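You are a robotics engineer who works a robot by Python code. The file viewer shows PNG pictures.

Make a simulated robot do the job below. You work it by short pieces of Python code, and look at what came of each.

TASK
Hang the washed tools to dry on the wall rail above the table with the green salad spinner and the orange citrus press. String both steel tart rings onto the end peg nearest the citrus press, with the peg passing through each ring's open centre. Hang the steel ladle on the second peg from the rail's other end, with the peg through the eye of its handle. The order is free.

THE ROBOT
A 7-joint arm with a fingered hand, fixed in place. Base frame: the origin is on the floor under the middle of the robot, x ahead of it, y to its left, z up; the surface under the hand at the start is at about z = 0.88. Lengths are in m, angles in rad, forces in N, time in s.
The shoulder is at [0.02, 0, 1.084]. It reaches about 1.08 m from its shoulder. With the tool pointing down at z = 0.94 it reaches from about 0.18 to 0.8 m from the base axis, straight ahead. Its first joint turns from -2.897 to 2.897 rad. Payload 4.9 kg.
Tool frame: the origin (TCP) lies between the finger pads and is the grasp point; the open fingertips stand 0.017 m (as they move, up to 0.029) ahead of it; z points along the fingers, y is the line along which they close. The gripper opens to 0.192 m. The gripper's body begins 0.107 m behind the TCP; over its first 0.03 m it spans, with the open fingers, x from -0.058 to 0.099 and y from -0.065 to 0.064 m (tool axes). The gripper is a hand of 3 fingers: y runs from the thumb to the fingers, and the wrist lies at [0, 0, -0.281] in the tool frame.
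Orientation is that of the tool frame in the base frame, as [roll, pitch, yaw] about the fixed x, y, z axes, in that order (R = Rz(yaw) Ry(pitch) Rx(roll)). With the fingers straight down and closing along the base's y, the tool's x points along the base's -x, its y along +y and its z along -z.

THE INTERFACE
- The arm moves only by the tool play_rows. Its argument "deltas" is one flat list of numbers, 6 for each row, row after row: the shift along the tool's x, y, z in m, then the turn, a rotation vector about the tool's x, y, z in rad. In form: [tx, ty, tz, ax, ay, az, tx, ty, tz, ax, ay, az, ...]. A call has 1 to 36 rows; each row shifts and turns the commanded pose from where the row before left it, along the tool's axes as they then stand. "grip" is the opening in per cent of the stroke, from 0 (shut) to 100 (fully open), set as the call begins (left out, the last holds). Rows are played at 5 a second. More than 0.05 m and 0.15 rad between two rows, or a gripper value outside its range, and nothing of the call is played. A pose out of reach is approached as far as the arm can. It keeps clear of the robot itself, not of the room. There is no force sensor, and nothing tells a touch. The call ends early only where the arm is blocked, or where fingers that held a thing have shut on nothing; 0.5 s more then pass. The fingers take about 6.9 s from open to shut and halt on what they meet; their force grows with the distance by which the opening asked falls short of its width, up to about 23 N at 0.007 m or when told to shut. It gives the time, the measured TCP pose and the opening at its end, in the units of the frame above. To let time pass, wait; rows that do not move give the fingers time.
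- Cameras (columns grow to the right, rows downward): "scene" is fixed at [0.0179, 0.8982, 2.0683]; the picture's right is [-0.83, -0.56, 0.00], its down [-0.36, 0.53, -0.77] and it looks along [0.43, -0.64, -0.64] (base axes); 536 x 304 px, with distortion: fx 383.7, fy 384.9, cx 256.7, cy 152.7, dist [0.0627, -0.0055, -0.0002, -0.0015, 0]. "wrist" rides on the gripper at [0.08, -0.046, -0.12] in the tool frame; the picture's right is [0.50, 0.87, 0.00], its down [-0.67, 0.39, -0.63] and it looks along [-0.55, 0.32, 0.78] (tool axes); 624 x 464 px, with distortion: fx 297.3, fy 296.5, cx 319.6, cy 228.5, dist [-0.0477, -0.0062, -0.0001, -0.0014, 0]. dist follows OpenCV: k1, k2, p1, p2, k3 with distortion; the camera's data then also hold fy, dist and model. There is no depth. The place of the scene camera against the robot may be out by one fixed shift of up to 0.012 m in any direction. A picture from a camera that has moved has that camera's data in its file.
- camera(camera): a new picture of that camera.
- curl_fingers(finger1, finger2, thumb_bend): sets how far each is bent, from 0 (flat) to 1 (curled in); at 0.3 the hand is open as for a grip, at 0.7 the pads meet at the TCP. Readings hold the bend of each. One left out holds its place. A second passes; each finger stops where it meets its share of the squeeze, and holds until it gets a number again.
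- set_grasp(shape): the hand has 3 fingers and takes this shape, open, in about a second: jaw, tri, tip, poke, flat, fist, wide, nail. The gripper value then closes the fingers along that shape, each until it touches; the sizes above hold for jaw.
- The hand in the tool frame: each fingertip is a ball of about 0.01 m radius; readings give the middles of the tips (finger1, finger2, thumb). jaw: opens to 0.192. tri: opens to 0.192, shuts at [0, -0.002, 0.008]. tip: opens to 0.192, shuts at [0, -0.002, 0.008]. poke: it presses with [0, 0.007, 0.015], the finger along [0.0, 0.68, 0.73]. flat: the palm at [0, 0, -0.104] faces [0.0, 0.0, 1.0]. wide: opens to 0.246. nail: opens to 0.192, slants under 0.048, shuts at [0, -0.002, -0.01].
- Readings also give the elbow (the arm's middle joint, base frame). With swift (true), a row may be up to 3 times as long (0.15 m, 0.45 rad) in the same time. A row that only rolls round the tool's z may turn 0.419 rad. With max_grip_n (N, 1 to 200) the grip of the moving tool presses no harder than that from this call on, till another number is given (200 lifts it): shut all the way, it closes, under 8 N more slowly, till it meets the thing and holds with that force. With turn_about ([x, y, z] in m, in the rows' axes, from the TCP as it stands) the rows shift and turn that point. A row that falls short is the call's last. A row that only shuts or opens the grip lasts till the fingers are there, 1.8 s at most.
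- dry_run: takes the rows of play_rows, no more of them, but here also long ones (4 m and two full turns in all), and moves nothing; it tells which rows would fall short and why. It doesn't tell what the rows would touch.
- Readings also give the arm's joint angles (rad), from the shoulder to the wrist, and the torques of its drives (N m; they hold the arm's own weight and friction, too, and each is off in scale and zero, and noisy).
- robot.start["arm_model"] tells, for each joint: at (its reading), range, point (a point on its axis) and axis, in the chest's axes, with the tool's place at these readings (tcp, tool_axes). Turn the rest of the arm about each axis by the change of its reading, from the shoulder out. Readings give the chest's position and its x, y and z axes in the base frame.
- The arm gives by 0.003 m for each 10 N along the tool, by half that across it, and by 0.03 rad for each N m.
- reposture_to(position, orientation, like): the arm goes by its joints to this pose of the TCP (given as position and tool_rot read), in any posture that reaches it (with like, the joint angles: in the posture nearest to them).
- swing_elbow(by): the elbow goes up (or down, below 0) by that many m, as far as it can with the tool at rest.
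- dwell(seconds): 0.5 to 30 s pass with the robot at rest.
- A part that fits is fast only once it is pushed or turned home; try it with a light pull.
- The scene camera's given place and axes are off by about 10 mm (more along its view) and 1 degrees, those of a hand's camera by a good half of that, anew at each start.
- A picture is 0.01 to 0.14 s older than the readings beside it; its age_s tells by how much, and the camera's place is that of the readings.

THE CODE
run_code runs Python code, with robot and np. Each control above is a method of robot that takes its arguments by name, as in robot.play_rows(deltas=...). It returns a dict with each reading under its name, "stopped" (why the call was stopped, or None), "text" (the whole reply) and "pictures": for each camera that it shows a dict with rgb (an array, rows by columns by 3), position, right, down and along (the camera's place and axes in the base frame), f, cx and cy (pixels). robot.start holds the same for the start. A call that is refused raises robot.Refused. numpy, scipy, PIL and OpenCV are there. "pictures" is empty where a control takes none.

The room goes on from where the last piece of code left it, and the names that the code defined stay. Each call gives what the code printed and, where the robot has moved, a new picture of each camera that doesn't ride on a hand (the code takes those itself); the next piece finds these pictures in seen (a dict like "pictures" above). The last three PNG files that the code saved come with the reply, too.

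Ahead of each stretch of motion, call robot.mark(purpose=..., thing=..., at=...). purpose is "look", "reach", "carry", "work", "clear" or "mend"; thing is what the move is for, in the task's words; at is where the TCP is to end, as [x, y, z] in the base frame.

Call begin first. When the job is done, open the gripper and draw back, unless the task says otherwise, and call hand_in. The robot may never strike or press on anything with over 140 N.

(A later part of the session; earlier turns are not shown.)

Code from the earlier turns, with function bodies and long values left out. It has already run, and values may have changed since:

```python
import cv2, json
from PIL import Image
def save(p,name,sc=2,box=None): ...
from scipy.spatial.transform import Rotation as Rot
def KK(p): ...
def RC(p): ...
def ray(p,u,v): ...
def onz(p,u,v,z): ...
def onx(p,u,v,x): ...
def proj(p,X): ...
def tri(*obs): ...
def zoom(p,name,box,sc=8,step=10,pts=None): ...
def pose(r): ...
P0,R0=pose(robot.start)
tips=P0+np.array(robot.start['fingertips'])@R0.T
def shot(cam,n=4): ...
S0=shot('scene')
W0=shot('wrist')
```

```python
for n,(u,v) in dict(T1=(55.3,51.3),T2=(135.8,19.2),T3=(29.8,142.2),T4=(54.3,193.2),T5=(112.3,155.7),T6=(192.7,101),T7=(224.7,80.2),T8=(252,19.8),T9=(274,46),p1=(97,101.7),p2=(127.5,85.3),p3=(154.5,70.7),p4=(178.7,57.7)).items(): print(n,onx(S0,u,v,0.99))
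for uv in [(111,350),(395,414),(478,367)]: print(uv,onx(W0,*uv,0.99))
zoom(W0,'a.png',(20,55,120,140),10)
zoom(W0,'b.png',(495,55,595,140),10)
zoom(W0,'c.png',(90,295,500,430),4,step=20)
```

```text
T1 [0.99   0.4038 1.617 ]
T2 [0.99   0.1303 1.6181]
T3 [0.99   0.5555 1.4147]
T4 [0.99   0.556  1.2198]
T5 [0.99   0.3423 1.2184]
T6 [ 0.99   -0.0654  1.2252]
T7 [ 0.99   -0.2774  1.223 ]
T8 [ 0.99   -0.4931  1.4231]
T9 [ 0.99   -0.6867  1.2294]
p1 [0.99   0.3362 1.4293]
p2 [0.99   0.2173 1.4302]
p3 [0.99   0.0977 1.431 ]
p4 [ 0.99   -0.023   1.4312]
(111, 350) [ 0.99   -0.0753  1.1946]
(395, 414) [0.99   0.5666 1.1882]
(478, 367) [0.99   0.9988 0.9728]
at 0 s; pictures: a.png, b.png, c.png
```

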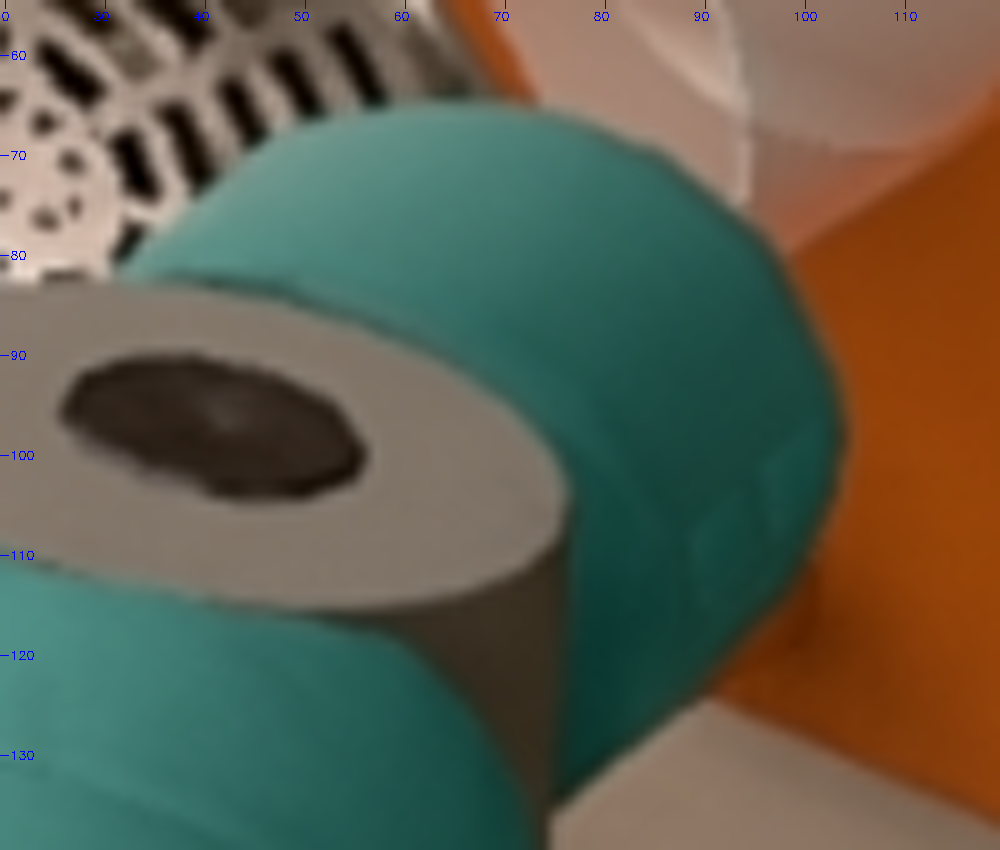

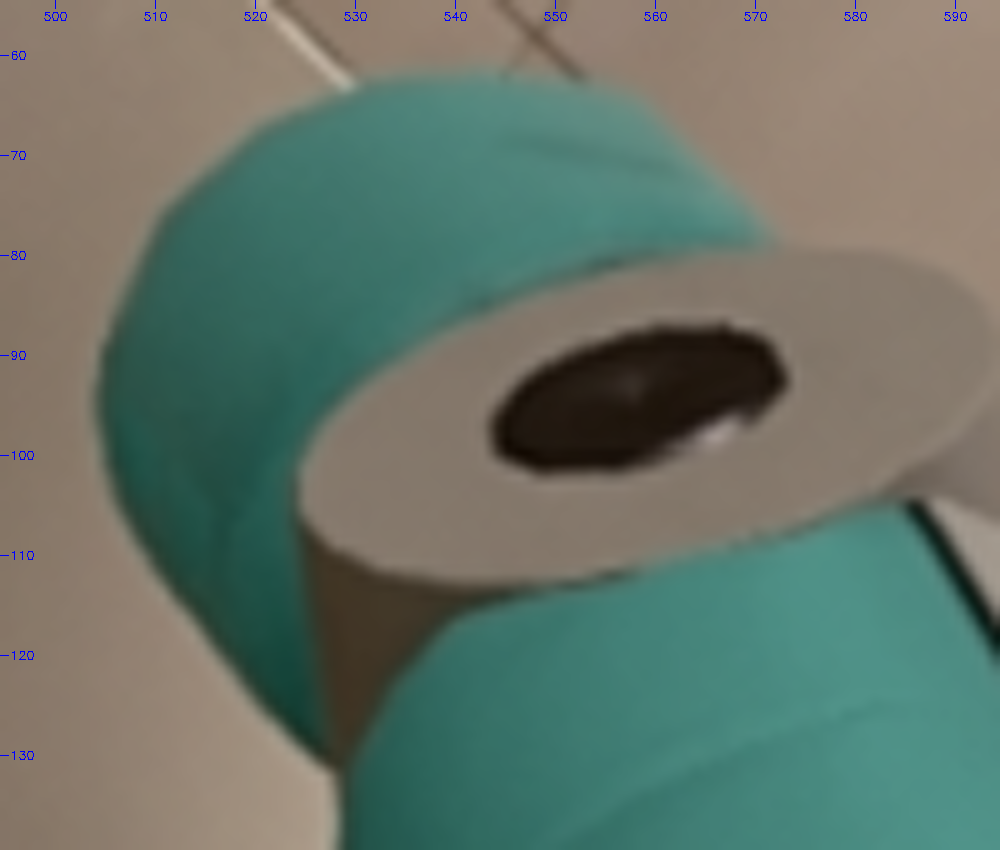

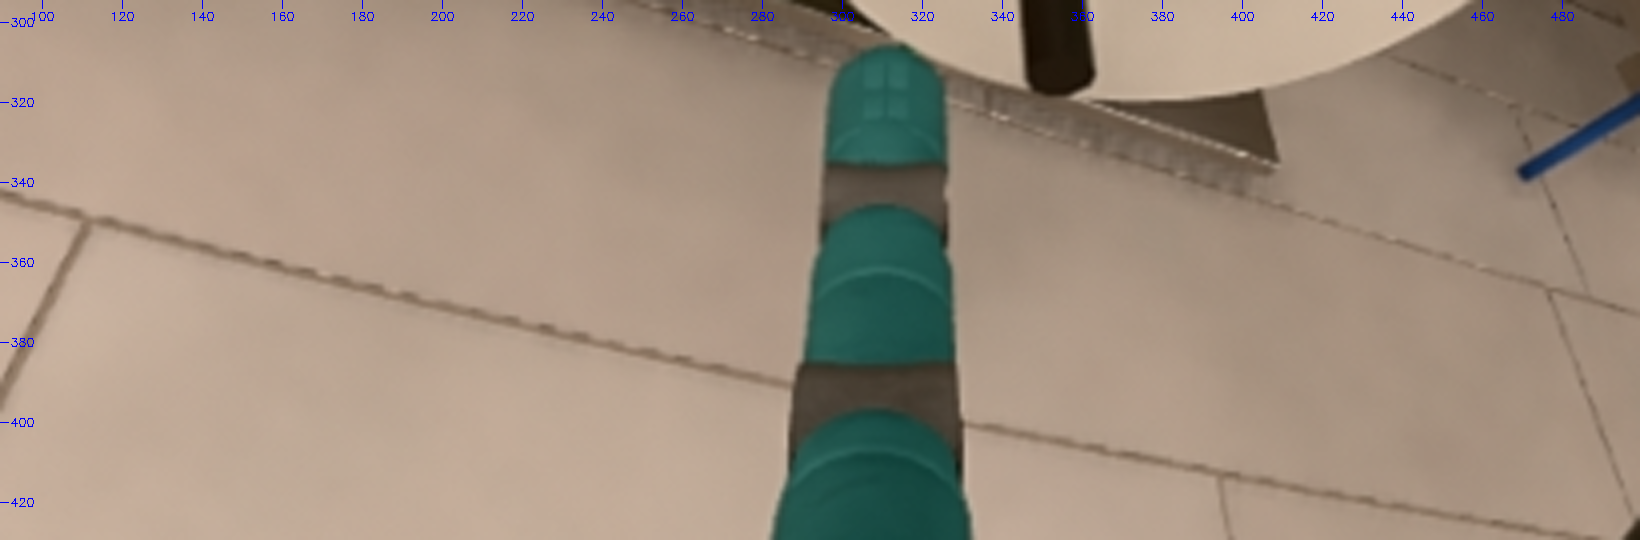

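```python
from scipy.optimize import least_squares
PICS={'S0':S0,'W0':W0}
CAL={'S':np.zeros(6),'W':np.zeros(6)}
def corr(p,c):
    q=dict(p);R=RC(p);U,_,Vt=np.linalg.svd(R);R=U@Vt
    q['position']=np.array(p['position'])+R@c[:3];R2=R@Rot.from_rotvec(c[3:]).as_matrix()
    q['right'],q['down'],q['along']=R2.T;return q
def C(n): return corr(PICS[n],CAL[n[0]]+PER.get(n,0))
PER={}
OBS={ 'scrB':[('S0',256,159),('W0',130.5,135.3)],'scrF':[('S0',297,177.7),('W0',154,18.6)],
 'hf1':[('S0',242,219.7),('W0',429.5,191)],'hf2':[('S0',227,236.2),('W0',468.3,213.3)],
 'hub':[('S0',199,196),('W0',394,287)],'crank':[('S0',213.5,165),('W0',354.5,314)],'splash':[('S0',55,261.7),('W0',409,336)],
 'T1':[('S0',55.3,51.3)],'T2':[('S0',135.8,19.2)],'T3':[('S0',29.8,142.2)],'T4':[('S0',54.3,193.2),('W0',394.5,413.3)],'T5':[('S0',112.3,155.7)],
 'T6':[('S0',192.7,101),('W0',112.3,349)],'T7':[('S0',224.7,80.2)],'T8':[('S0',252,19.8)],'T9':[('S0',274,46)],'T10':[('W0',476.3,366.5)],
 'ringA':[('S0',293,260.3),('W0',423,27.5)]}
WALL={'T1':3,'T2':3,'T3':2,'T4':1,'T5':1,'T6':1,'T7':1,'T8':2,'T9':1,'T10':0}
ft=np.array(robot.start['fingertips'])
TIPOBS=[('S0',P0,R0,ft[0],309,154.7,.7),('S0',P0,R0,ft[1],258,133,.7),('W0',P0,R0,ft[0],535,92,3),('W0',P0,R0,ft[1],311.3,320.5,1.5),('W0',P0,R0,ft[2],74,95,3)]
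EXTRA=[]
LM={}
def ba(verbose=True):
    names=list(OBS); wp=[n for n in PICS if n[0]=='W' and any(o[0]==n for k in names for o in OBS[k])]
    x0=[*CAL['S'],*CAL['W'],0.99,0,1.0,0.2,0,0]
    for n in names:
        o=OBS[n]
        X=LM[n] if n in LM else (tri(*[(C(a),u,v) for a,u,v in o])[0] if len(o)>1 else onx(C(o[0][0]),o[0][1],o[0][2],0.99))
        x0+=list(X)
    nl=len(x0); x0+=[0]*6*len(wp)
    def f(x,rep=False):
        cs={'S':x[:6],'W':x[6:12]};wx,wk,z0,dz,tr,tz=x[12:18]
        per={n:x[nl+6*i:nl+6*i+6] for i,n in enumerate(wp)}
        cam={n:corr(PICS[n],cs[n[0]]+per.get(n,0)) for n in PICS}
        L={n:x[18+3*i:21+3*i] for i,n in enumerate(names)}
        r=[*(x[:3]/.012),*(x[3:6]/.015),*(x[6:9]/.005),*(x[9:12]/.008),wk/.03,tr/.002,tz/.003]
        for n in wp: r+=[*(per[n][:3]/.0005),*(per[n][3:]/.0012)]
        for n in names:
            for a,u,v in OBS[n]:
                e=proj(cam[a],L[n])[0]-[u,v]; r+=list(e/.6)
                if rep and np.abs(e).max()>1.0: print('res',n,a,e)
            if n in WALL: r+=[(L[n][0]-wx-wk*L[n][1])/.001,(L[n][2]-z0-dz*WALL[n])/.002]
        r.append((L['T3'][1]-L['T4'][1])/.002); r.append((L['scrB'][2]-L['scrF'][2])/.001); r.append((L['hf1'][2]-L['hf2'][2])/.001)
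        for g in EXTRA: r+=list(g(L,wx,wk))
        for a,P,R,t,u,v,s in TIPOBS:
            t=np.array(t);rad=np.array([t[0],t[1],0]);rad/=np.linalg.norm(rad)
            e=proj(cam[a],P+R@(t+tr*rad+[0,0,tz]))[0]-[u,v]; r+=list(e/s)
            if rep: print('tip',a,e)
        return np.array(r)
    s=least_squares(f,np.array(x0,float),loss='soft_l1',x_scale=0.01); x=s.x
    CAL['S'],CAL['W']=x[:6].copy(),x[6:12].copy()
    for i,n in enumerate(wp): PER[n]=x[nl+6*i:nl+6*i+6].copy()
    sd=np.sqrt(np.diag(np.linalg.pinv(s.jac.T@s.jac)))
    for i,n in enumerate(names): LM[n]=x[18+3*i:21+3*i].copy()
    if verbose:
        f(x,True);print('cost',s.cost,'\nS',x[:6],sd[:6],'\nW',x[6:12],sd[6:12],'\nwall',x[12:18],sd[12:18])
        for i,n in enumerate(names):
            if n not in WALL: print(n,LM[n],sd[18+3*i:21+3*i])
    return x
x=ba()
```

```text
tip S0 [-0.1595  0.0364]
tip S0 [-0.1139  0.0458]
tip W0 [-1.2354 -0.1697]
tip W0 [0.7904 0.4915]
tip W0 [ 0.0312 -0.9691]
cost 5.202957538508394 
S [ 0.0006  0.0029 -0.0029 -0.013   0.0037 -0.0088] [0.007  0.0067 0.0114 0.0055 0.0056 0.0062] 
W [ 0.007   0.0023  0.0083 -0.0118  0.0019  0.0005] [0.0015 0.0022 0.0029 0.0067 0.0058 0.0045] 
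wall [ 0.9833 -0.0054  0.9957  0.2011 -0.     -0.0008] [0.0067 0.007  0.008  0.0025 0.0013 0.0029]
scrB [ 0.7572 -0.194   0.9022] [0.0068 0.0053 0.0097]
scrF [ 0.5398 -0.1942  0.9022] [0.0037 0.0049 0.0097]
hf1 [0.5028 0.2577 1.0949] [0.0023 0.0026 0.0046]
hf2 [0.5024 0.337  1.095 ] [0.0026 0.0033 0.0046]
hub [0.6454 0.2956 1.151 ] [0.0031 0.0031 0.0047]
crank [0.6475 0.2137 1.226 ] [0.0028 0.0024 0.0042]
splash [0.959  0.6567 0.9746] [0.0074 0.0068 0.0081]
ringA [0.3439 0.1739 0.9025] [0.0034 0.0024 0.0065]
at 0 s; pictures: none, as the robot has not moved
```

```python
def circ(c,r,z,n=40):
    a=np.linspace(0,2*np.pi,n,endpoint=False);return np.c_[c[0]+r*np.cos(a),c[1]+r*np.sin(a),np.full(n,z)]
def fitc(p,pts,z):
    Q=np.array([onz(p,u,v,z)[:2] for u,v in pts]);A=np.c_[2*Q,np.ones(len(Q))];s=np.linalg.lstsq(A,(Q**2).sum(1),rcond=None)[0]
    r=np.sqrt(s[2]+s[0]**2+s[1]**2);return s[:2],r,np.std(np.linalg.norm(Q-s[:2],axis=1))
w=C('W0');s=C('S0')
cA=fitc(w,[(397.5,35),(400,18),(406,8),(416,57.7),(402,50),(430,54.5),(444,41),(449,22),(445,8)],.902);print('A',cA)
cB=fitc(w,[(242.5,135),(262,117.5),(286,140),(267,159),(247,123),(279,124.5),(281,153),(248,150)],.902);print('B',cB)
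print('lid',fitc(w,[(285,255),(300,212),(350,181),(405,171),(465,186),(495,232),(470,287),(380,320),(305,299)],1.095))
print('spinner bottom',[onz(w,*uv,.885) for uv in [(375,124),(330,137),(420,134),(300,172)]])
print('spout',onz(w,286,154,.90),onz(w,305,164,.90),'bracket',onz(w,294,172,.885),onz(w,309,143,.885),onz(w,315,146,.91))
print('press base',onz(w,141,145,.90),onz(w,171,11,.90),onz(s,318,159.5,.90),onz(s,267.5,153,.90))
for uv in [(263,78),(269,74),(262,88),(283,80),(293,15),(293,30)]: 
    o,d=ray(s,*uv); print(uv,o+d*(-0.27-o[1])/d[1])
pb=[(97,101.7),(127.5,85.3),(154.5,70.7),(178.7,57.7)];pt=[(119.3,111.5),(149.3,93.8),(175.3,78.2),(198.7,64.3)]
for b,t in zip(pb,pt):
    B=onx(s,*b,.975);o,d=ray(s,*t);T=o+d*(B[1]-o[1])/d[1];print(B,T,T-B)
print('ladle',onz(w,243,239,.885),onz(w,156,164,.895),tri((w,138,166),(s,244,155.5)))
zoom(W0,'a.png',(230,0,470,180),5,pts=proj(w,np.vstack([circ(cA[0],cA[1],.902),circ(cA[0],cA[1],.882),circ(cB[0],cB[1],.902),circ(cB[0],cB[1],.882)])))
zoom(S0,'b.png',(235,185,315,285),10,pts=proj(s,np.vstack([circ(cA[0],cA[1],.902),circ(cA[0],cA[1],.882),circ(cB[0],cB[1],.902),circ(cB[0],cB[1],.882)])))
zoom(W0,'c.png',(110,140,260,255),9)
```

```text
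A (array([0.3455, 0.1752]), np.float64(0.04090008648307011), np.float64(0.00046452209412625674))
B (array([0.638 , 0.0349]), np.float64(0.04171860425965345), np.float64(0.0003623365787037556))
lid (array([0.6472, 0.2975]), np.float64(0.17788032320140962), np.float64(0.0021395930538015686))
spinner bottom [array([0.5117, 0.2073, 0.885 ]), array([0.5775, 0.1462, 0.885 ]), array([0.4825, 0.296 , 0.885 ]), array([0.6761, 0.1314, 0.885 ])]
spout [0.6464 0.0851 0.9   ] [0.647  0.1284 0.9   ] bracket [0.6825 0.1203 0.885 ] [0.6092 0.1165 0.885 ] [0.5989 0.1246 0.91  ]
press base [ 0.7698 -0.173   0.9   ] [ 0.5178 -0.1739  0.9   ] [ 0.5216 -0.3559  0.9   ] [ 0.737 -0.261  0.9  ]
(263, 78) [ 0.7773 -0.27    1.277 ]
(269, 74) [ 0.749  -0.27    1.3043]
(262, 88) [ 0.7812 -0.27    1.2289]
(283, 80) [ 0.6827 -0.27    1.2991]
(293, 15) [ 0.6588 -0.27    1.56  ]
(293, 30) [ 0.6545 -0.27    1.508 ]
[0.975  0.348  1.4141] [0.8752 0.348  1.4182] [-0.0998  0.      0.0041]
[0.975  0.2299 1.4146] [0.8754 0.2299 1.4189] [-0.0996  0.      0.0043]
[0.975  0.1111 1.415 ] [0.878  0.1111 1.4184] [-0.097   0.      0.0034]
[ 0.975  -0.0086  1.4147] [ 0.8796 -0.0086  1.4179] [-0.0954  0.      0.0032]
ladle [0.9187 0.0949 0.885 ] [ 0.8019 -0.1394  0.895 ] (array([ 0.802 , -0.1626,  0.9231]), [0.0009, 0.0009])
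at 0 s; pictures: a.png, b.png, c.png
```

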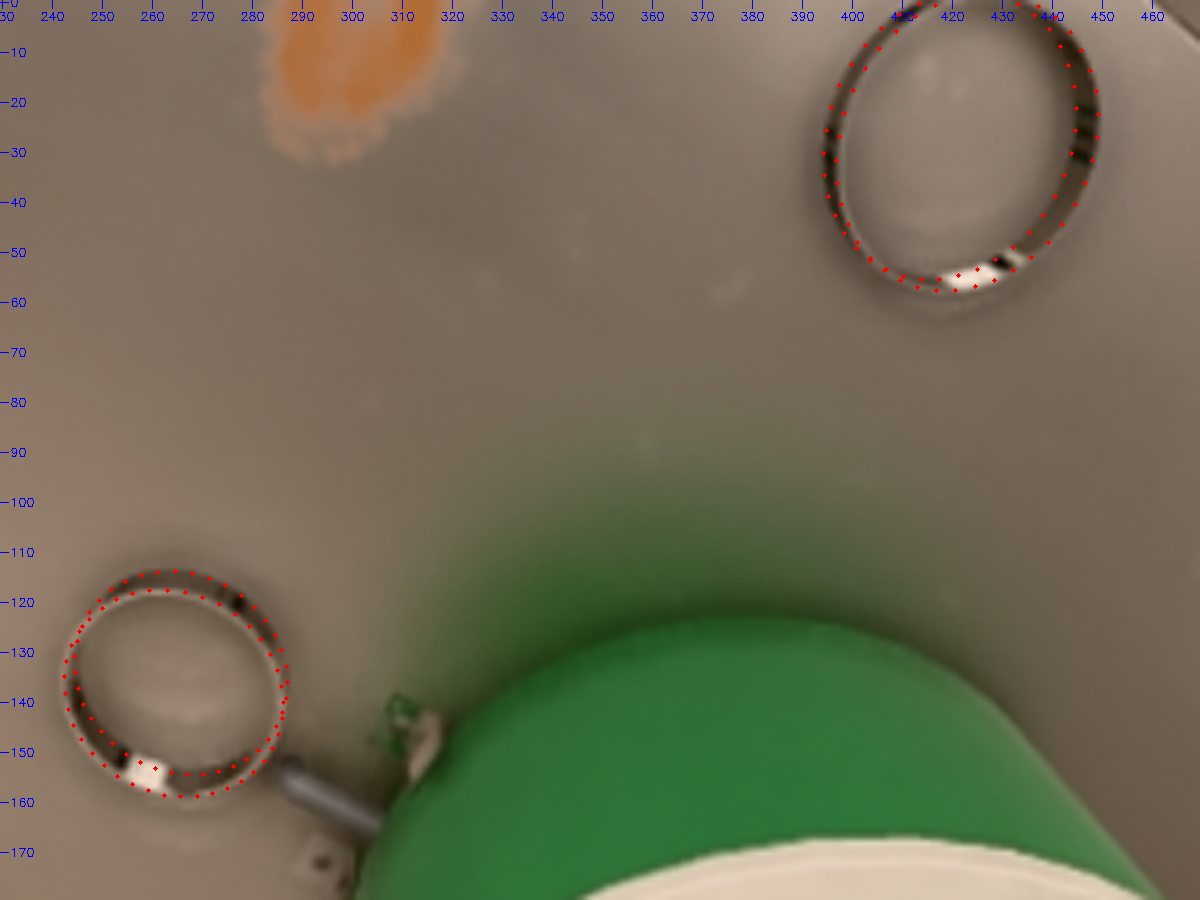

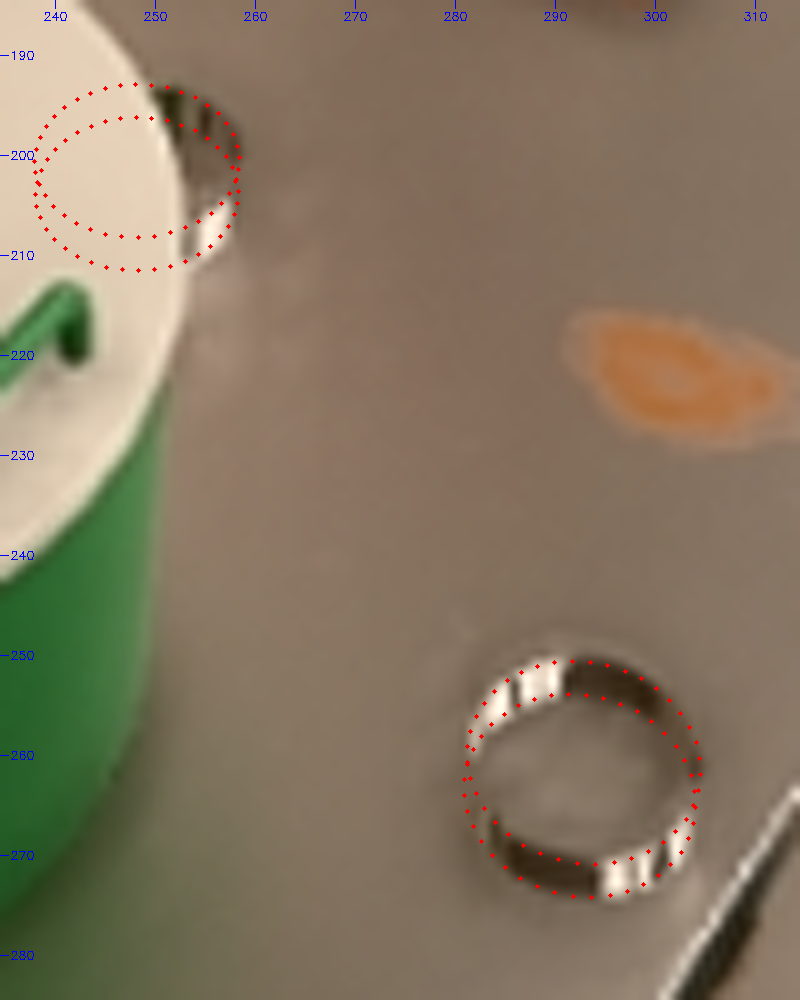

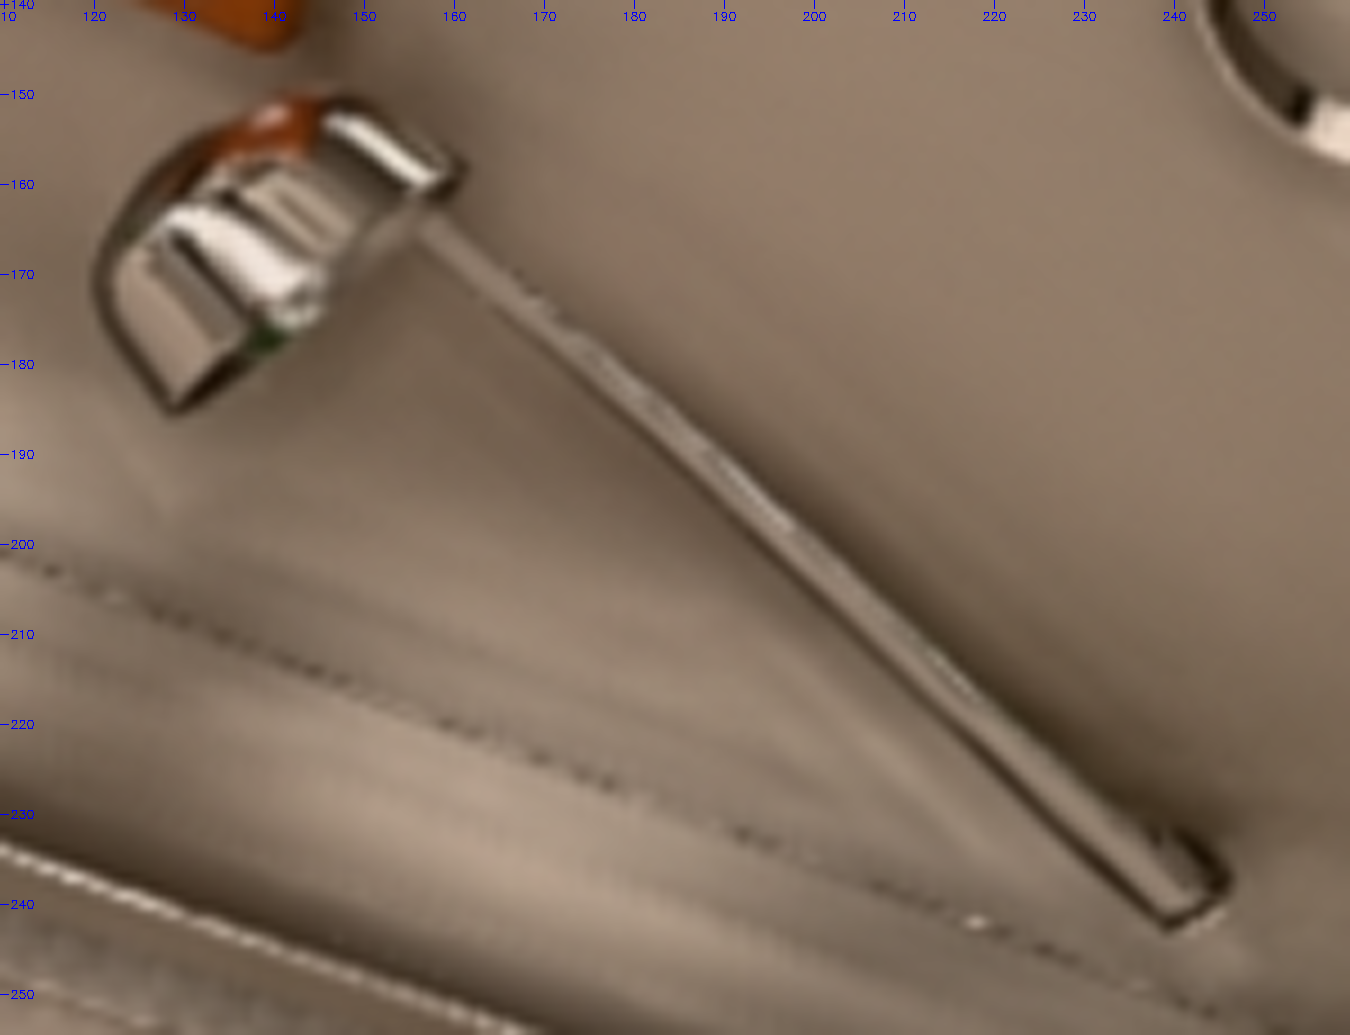

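```python
from scipy.spatial.transform import Slerp
from math import comb
RD=np.array([[-1,0,0],[0,1,0],[0,0,-1.]])
CMD=[np.array([0.4607,0.046,1.3336]),RD.copy()]
LAST=[robot.start]
def bez(ctrl):
    ctrl=np.array(ctrl,float);n=len(ctrl)-1
    return lambda t: sum(comb(n,i)*t**i*(1-t)**(n-i)*ctrl[i] for i in range(n+1))
def sm(t,a=0,b=1):
    t=np.clip((t-a)/(b-a),0,1);return t*t*(3-2*t)
def plan(ctrl,R1=None,v=0.035,wv=0.11,rwin=None,Rf=None,nmin=2):
    pf=bez([CMD[0]]+list(ctrl));Ra=CMD[1];R1=Ra if R1 is None else R1
    rv=Rot.from_matrix(Ra.T@R1).as_rotvec()
    if Rf is None: Rf=lambda t:Ra@Rot.from_rotvec(rv*(t if rwin is None else sm(t,*rwin))).as_matrix()
    ts=np.linspace(0,1,301);Ps=np.array([pf(t) for t in ts]);Rs=Rot.from_matrix([Rf(t) for t in ts])
    c=np.maximum(np.linalg.norm(np.diff(Ps,axis=0),axis=1)/v,(Rs[:-1].inv()*Rs[1:]).magnitude()/wv)+1e-9;cs=np.r_[0,np.cumsum(c)]
    n=nmin
    while True:
        k=np.arange(n)+.5;wt=np.minimum(1,np.minimum(k,n-k)/3.)
        if wt.sum()>=cs[-1]:break
        n+=1
    tt=np.interp(np.cumsum(wt)/wt.sum()*cs[-1],cs,ts);tt[-1]=1
    return [(pf(t),Rf(t)) for t in tt]
def rows(ps):
    P,R=CMD;out=[]
    for p,r in ps: out+=[*(R.T@(p-P)),*Rot.from_matrix(R.T@r).as_rotvec()];P,R=p,r
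    return [float(a) for a in out]
def report(r):
    LAST[0]=r;P,R=pose(r)
    print('t',r['time'],'stopped',r['stopped'],'pos',P,'err',P-CMD[0],'rerr',Rot.from_matrix(CMD[1].T@R).as_rotvec(),'open',r['opening'],'\n tips',r['fingertips'],'bend',r['bend'],'\n q',r['joint angles'],'tau',r['joint torques'])
def play(ps,**kw):
    assert len(ps)<=36,len(ps)
    r=robot.play_rows(deltas=rows(ps),**kw);CMD[0],CMD[1]=ps[-1][0].copy(),ps[-1][1].copy();report(r);return r
def hold(n=1,**kw): return play([(CMD[0],CMD[1])]*n,**kw)
TP={'W0':(P0,R0)}
def snap(n):
    PICS[n]=shot('wrist' if n[0]=='W' else 'scene',3);TP[n]=pose(LAST[0]);return PICS[n]
tg=np.array([0.3455,0.175,0.99])
ps=plan([[0.3455,0.175,1.25],tg]);print(len(ps),robot.dry_run(deltas=rows(ps))['text'])
robot.mark(purpose='reach',thing='steel tart ring',at=[0.3455,0.175,0.913])
r=play(ps,grip=64);print(r['text'],r['pictures'].keys())
snap('W1');w=C('W1')
zoom(PICS['W1'],'a.png',(0,0,624,464),2,step=50,pts=proj(w,np.vstack([circ(cA[0],cA[1],.902),circ(cA[0],cA[1],.882),circ(cB[0],cB[1],.902)])))
```

```text
15 every row is in reach
fingertips at the last pose, as now bent (base frame): [[0.255, 0.228, 0.982], [0.437, 0.228, 0.982], [0.346, 0.069, 0.982]]
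t 3.5 stopped None pos [0.3467 0.1741 0.9895] err [ 0.0012 -0.0009 -0.0005] rerr [-0.0016  0.001  -0.0004] open 0.1226 
 tips [[0.0621, 0.0346, 0.0079], [-0.0625, 0.0357, 0.0077], [0.0002, -0.0711, 0.0082]] bend [0.45, 0.45, 0.45] 
 q [-0.674, -0.332, 0.298, 2.103, 0.0, 1.072, -0.897] tau [0.1, -8.51, -15.22, -15.17, -0.98, 0.02, 0.02]
time: 3.5
position: [0.3467, 0.1741, 0.9895]
tool_rot: [3.14, -0.001, 3.142]
opening: 0.1226
shape: jaw
bend: [0.45, 0.45, 0.45]
fingertips: [[0.0621, 0.0346, 0.0079], [-0.0625, 0.0357, 0.0077], [0.0002, -0.0711, 0.0082]]
joint angles: [-0.674, -0.332, 0.298, 2.103, 0.0, 1.072, -0.897]
joint torques: [0.1, -8.51, -15.22, -15.17, -0.98, 0.02, 0.02]
elbow: [-0.0011, -0.0157, 1.4386]
joints allow a turn about the tool's z of: [3.84, -2.094]
chest position: [0.0009, 0.0004, 1.0838]
chest axes: [[1.0, 0.0, 0.0], [0.0, 1.0, 0.0], [0.0, 0.0, 1.0]] dict_keys([])
at 4 s; pictures: scene, a.png
```

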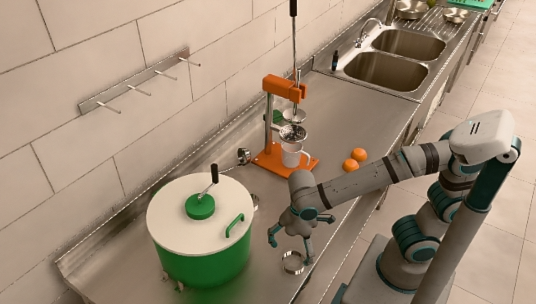

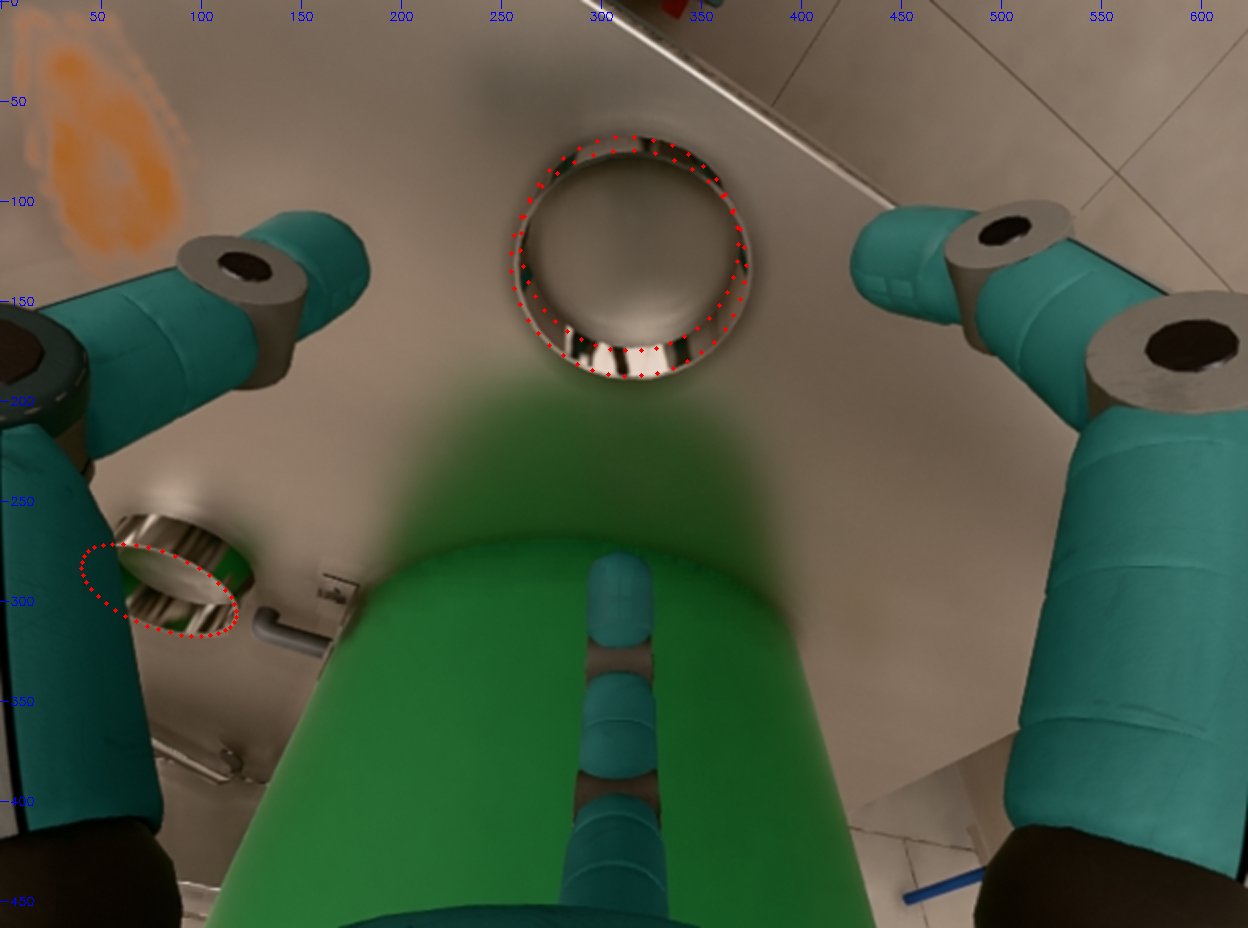

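```python
snap('S1')
zoom(PICS['W1'],'a.png',(245,55,390,200),8,pts=proj(w,np.vstack([circ(cA[0],cA[1],.902),circ(cA[0],cA[1],.882)])))
zoom(PICS['W1'],'b.png',(50,250,190,405),8)
P,R=TP['W1'];tips=P+np.array(r['fingertips'])@R.T
zoom(PICS['S1'],'c.png',(230,60,350,285),5,pts=proj(C('S1'),tips))
```

```text
at 4 s; pictures: a.png, b.png, c.png
```

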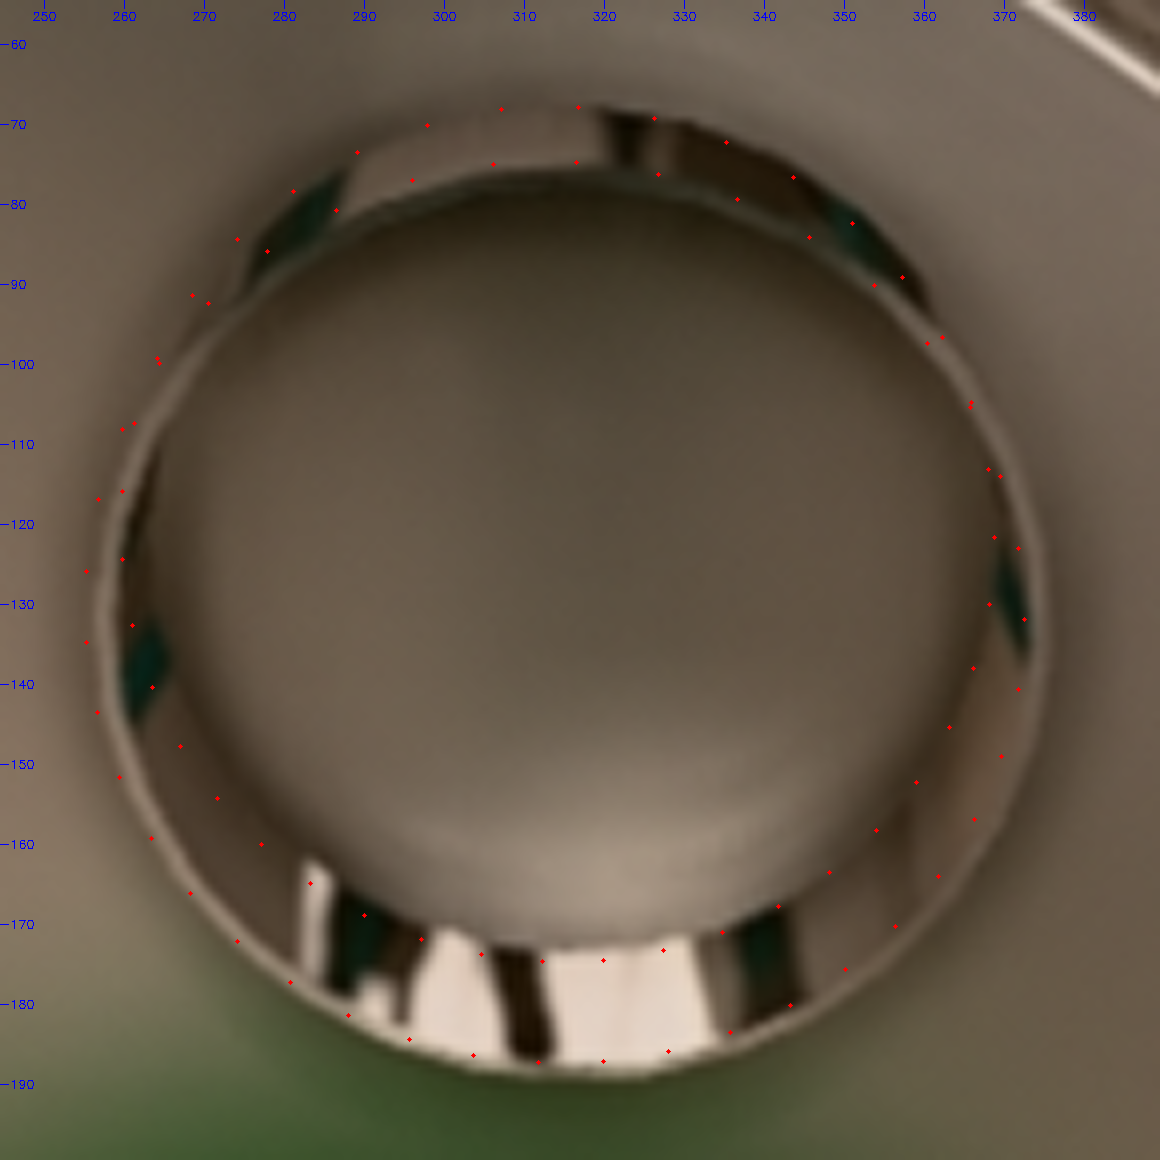

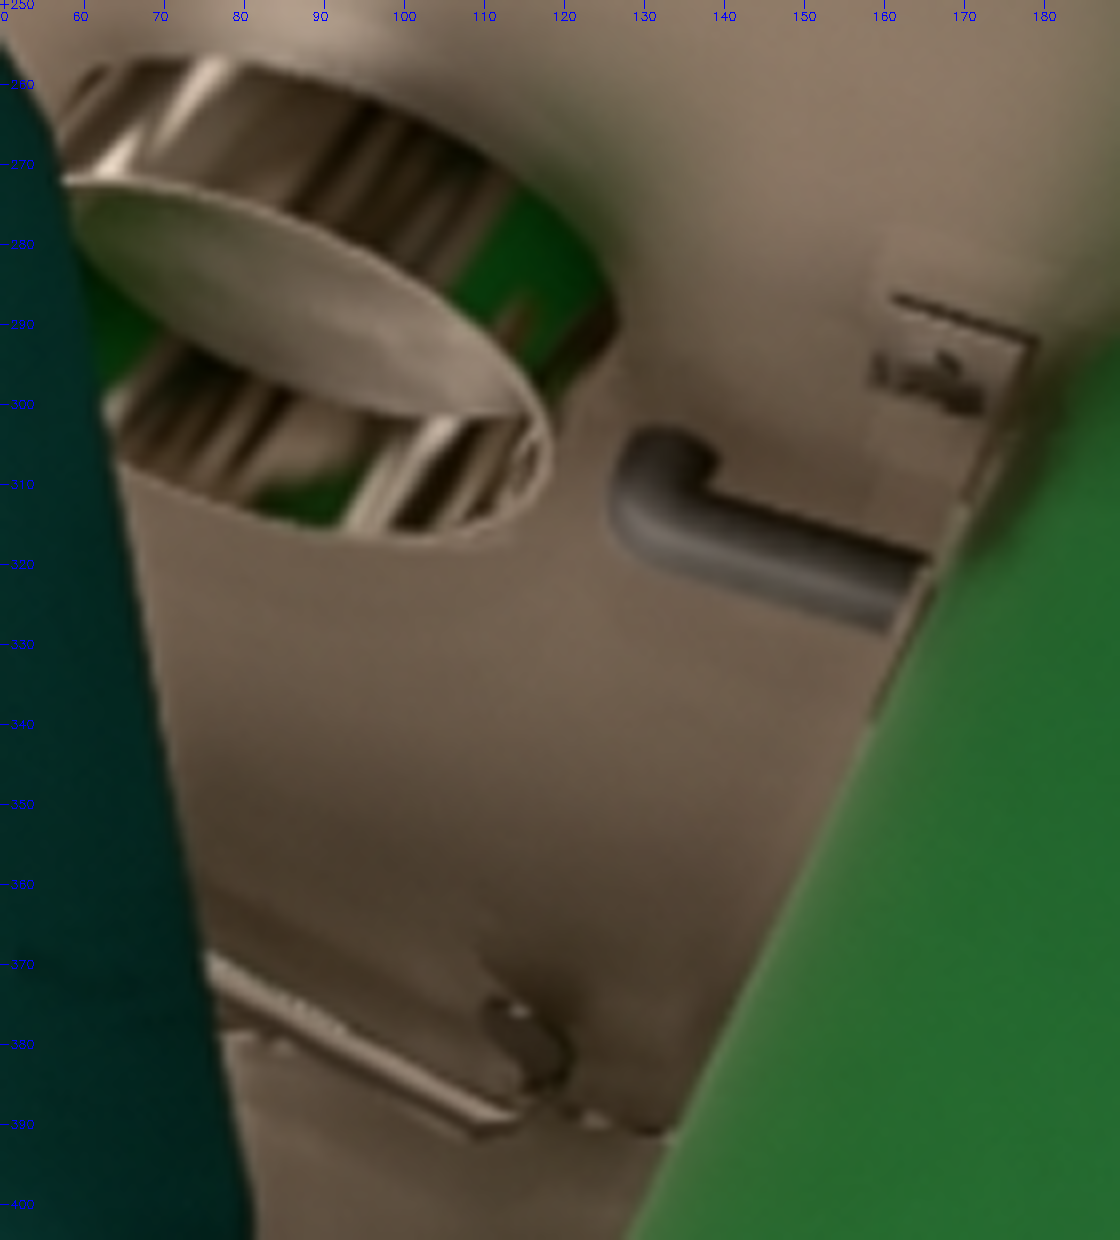

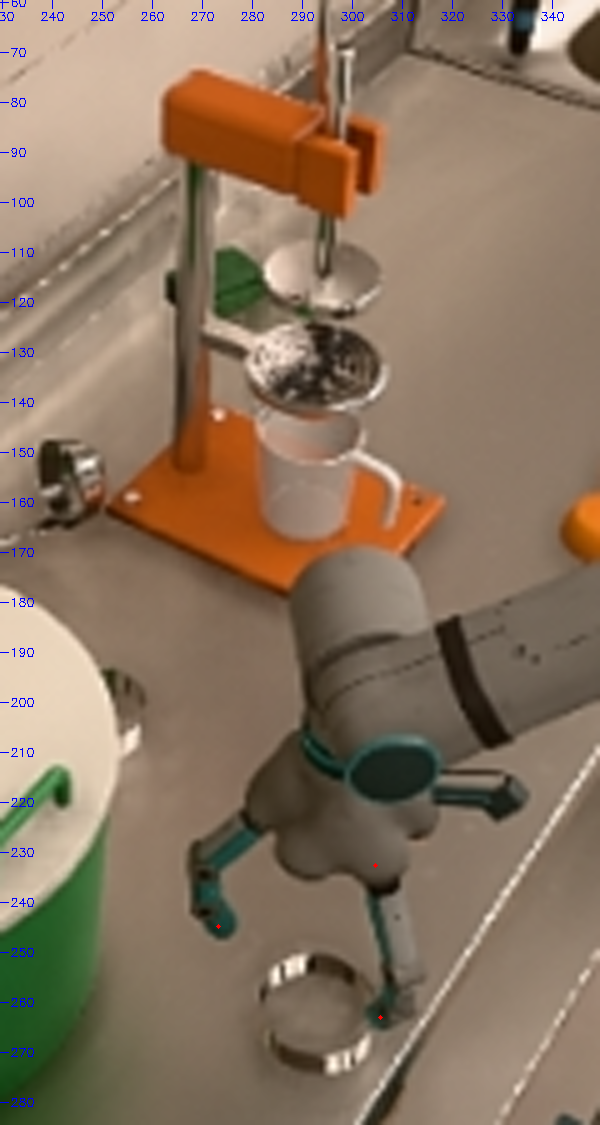

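```python
A0=[(397.5,35),(400,18),(406,8),(416,57.7),(402,50),(430,54.5),(444,41),(449,22),(445,8)]
A1=[(257.7,131),(374.3,132),(317,188.5),(318,76.5),(275,92.3),(357,92.3),(275,172),(357.5,171),(345,180.7),(262,110),(288,181)]
B0=[(242.5,135),(262,117.5),(286,140),(267,159),(247,123),(279,124.5),(281,153),(248,150)]
B1=[(60,272),(75,273),(90,277.5),(105,286),(115,296.5),(118,306),(112,314.5),(100,317),(85,315),(70,310)]
for z in (.896,.899,.902,.905,.908):
    print(z,fitc(C('W0'),A0,z)[:2],fitc(C('W1'),A1,z)[:2],'|',fitc(C('W0'),B0,z)[:2],fitc(C('W1'),B1,z)[:2])
for z in (.878,.88,.882,.884):
    print(z,[np.round(np.linalg.norm(onz(C('W1'),u,v,z)[:2]-fitc(C('W1'),B1,.902)[0]),4) for u,v in [(77,256.5),(97,262.3),(112,270.3),(126.5,289),(85,298.3),(105,301.7)]])
```

```text
0.896 (array([0.345, 0.177]), np.float64(0.041349890480567086)) (array([0.3477, 0.1781]), np.float64(0.0419635188126316)) | (array([0.6407, 0.0352]), np.float64(0.04217741001240043)) (array([0.6471, 0.0338]), np.float64(0.04232315016388419))
0.899 (array([0.3453, 0.1761]), np.float64(0.041124988481816296)) (array([0.3466, 0.1775]), np.float64(0.04135287204233537)) | (array([0.6394, 0.0351]), np.float64(0.04194800713602203)) (array([0.6416, 0.0353]), np.float64(0.041707270092633975))
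0.902 (array([0.3455, 0.1752]), np.float64(0.04090008648307011)) (array([0.3455, 0.1769]), np.float64(0.04074222527203471)) | (array([0.638 , 0.0349]), np.float64(0.04171860425965345)) (array([0.6361, 0.0368]), np.float64(0.041091390021376475))
0.905 (array([0.3457, 0.1743]), np.float64(0.040675184484318526)) (array([0.3444, 0.1763]), np.float64(0.040131578501737056)) | (array([0.6366, 0.0348]), np.float64(0.041489201383288425)) (array([0.6307, 0.0383]), np.float64(0.04047550995012184))
0.908 (array([0.3459, 0.1734]), np.float64(0.04045028248556785)) (array([0.3432, 0.1757]), np.float64(0.039520931731438266)) | (array([0.6352, 0.0347]), np.float64(0.04125979850691178)) (array([0.6252, 0.0398]), np.float64(0.03985962987886753))
0.878 [np.float64(0.0389), np.float64(0.0363), np.float64(0.0364), np.float64(0.0388), np.float64(0.0473), np.float64(0.0434)]
0.88 [np.float64(0.0411), np.float64(0.0393), np.float64(0.0393), np.float64(0.0397), np.float64(0.0435), np.float64(0.0405)]
0.882 [np.float64(0.0434), np.float64(0.0423), np.float64(0.0422), np.float64(0.0409), np.float64(0.0398), np.float64(0.0376)]
0.884 [np.float64(0.0458), np.float64(0.0453), np.float64(0.0452), np.float64(0.0423), np.float64(0.036), np.float64(0.0349)]
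at 4 s; pictures: none, as the robot has not moved
```

```python
robot.mark(purpose='reach',thing='steel tart ring',at=[0.346,0.177,0.901])
play(plan([[0.3456,0.1772,0.901]],v=0.025))
r=hold(1,grip=0,max_grip_n=12)
snap('W2');save(PICS['W2'],'a.png',2)
```

```text
t 5.3 stopped None pos [0.347  0.1774 0.8998] err [ 0.0014  0.0002 -0.0012] rerr [-0.0016  0.001  -0.0004] open 0.1226 
 tips [[0.0621, 0.0346, 0.0079], [-0.0625, 0.0357, 0.0077], [0.0002, -0.0711, 0.0082]] bend [0.45, 0.45, 0.45] 
 q [-0.686, -0.244, 0.405, 2.138, 0.0, 0.843, -0.885] tau [-0.2, -9.96, -15.88, -13.26, -0.96, -0.01, 0.07]
t 9.8 stopped None pos [0.3451 0.1784 0.9009] err [-0.0005  0.0012 -0.0001] rerr [-0.0016  0.001  -0.0004] open 0.0 
 tips [[0.0108, 0.0056, 0.0093], [-0.0112, 0.0061, 0.0089], [0.0004, -0.0069, 0.0088]] bend [0.69, 0.69, 0.7] 
 q [-0.686, -0.246, 0.405, 2.138, 0.0, 0.845, -0.887] tau [0.63, -8.64, -14.72, -12.6, -0.88, 0.13, 0.02]
at 10 s; pictures: scene, a.png
```

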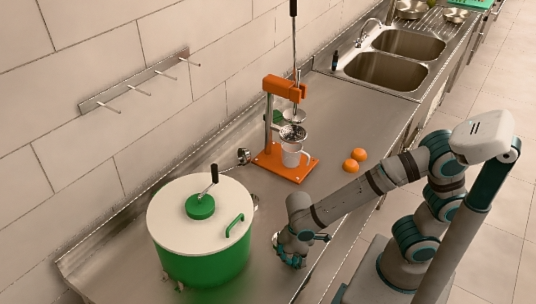

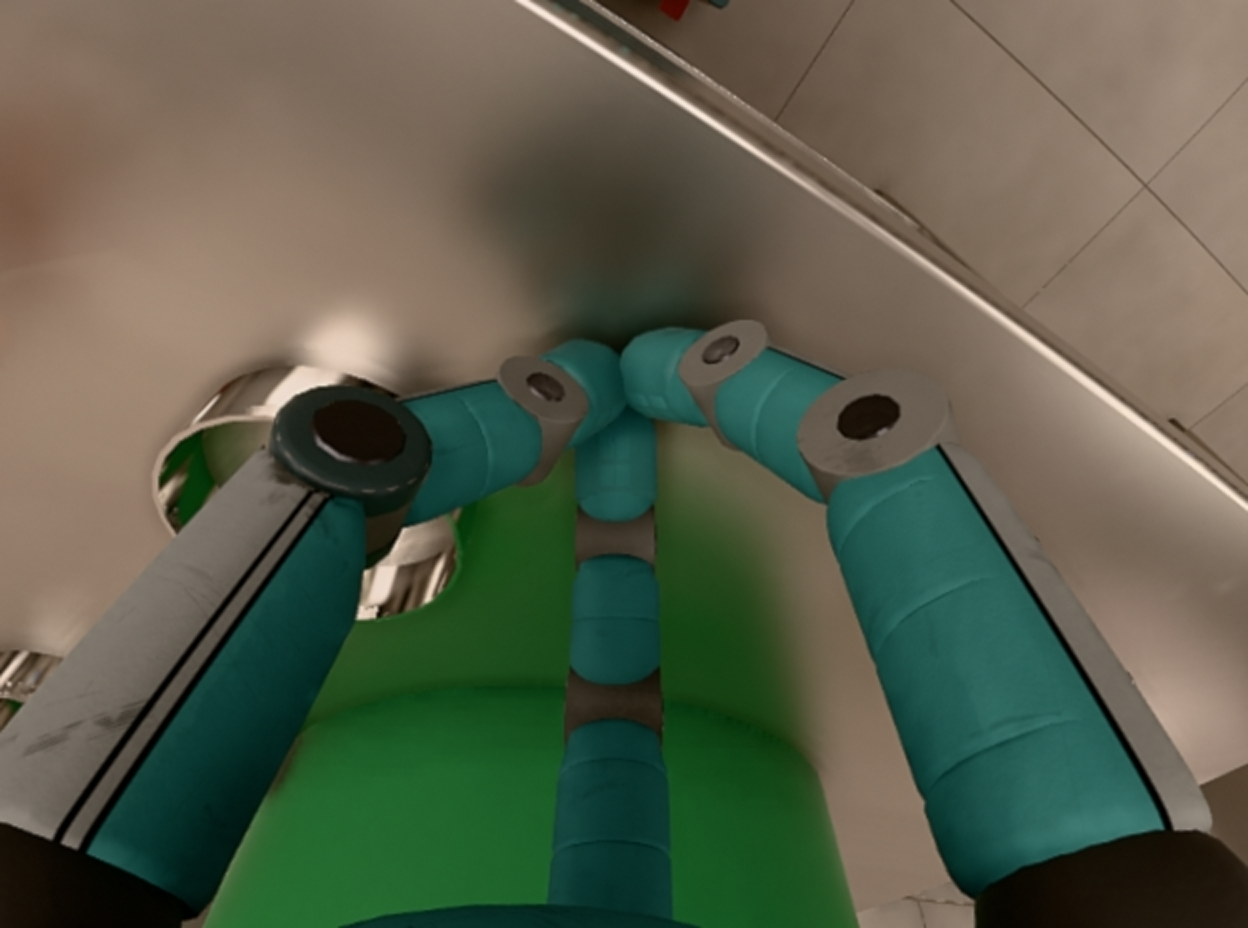

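```python
print(r['text'])
snap('S2')
zoom(PICS['W2'],'a.png',(60,165,250,325),6)
zoom(PICS['S2'],'b.png',(250,200,340,285),10)
```

```text
time: 9.8
position: [0.3451, 0.1784, 0.9009]
tool_rot: [3.14, -0.001, 3.142]
opening: 0.0
shape: jaw
bend: [0.69, 0.69, 0.7]
fingertips: [[0.0108, 0.0056, 0.0093], [-0.0112, 0.0061, 0.0089], [0.0004, -0.0069, 0.0088]]
joint angles: [-0.686, -0.246, 0.405, 2.138, 0.0, 0.845, -0.887]
joint torques: [0.63, -8.64, -14.72, -12.6, -0.88, 0.13, 0.02]
elbow: [0.0381, 0.0154, 1.4298]
joints allow a turn about the tool's z of: [3.84, -2.094]
chest position: [0.0009, 0.0004, 1.0838]
chest axes: [[1.0, 0.0, 0.0], [0.0, 1.0, 0.0], [0.0, 0.0, 1.0]]
at 10 s; pictures: a.png, b.png
```

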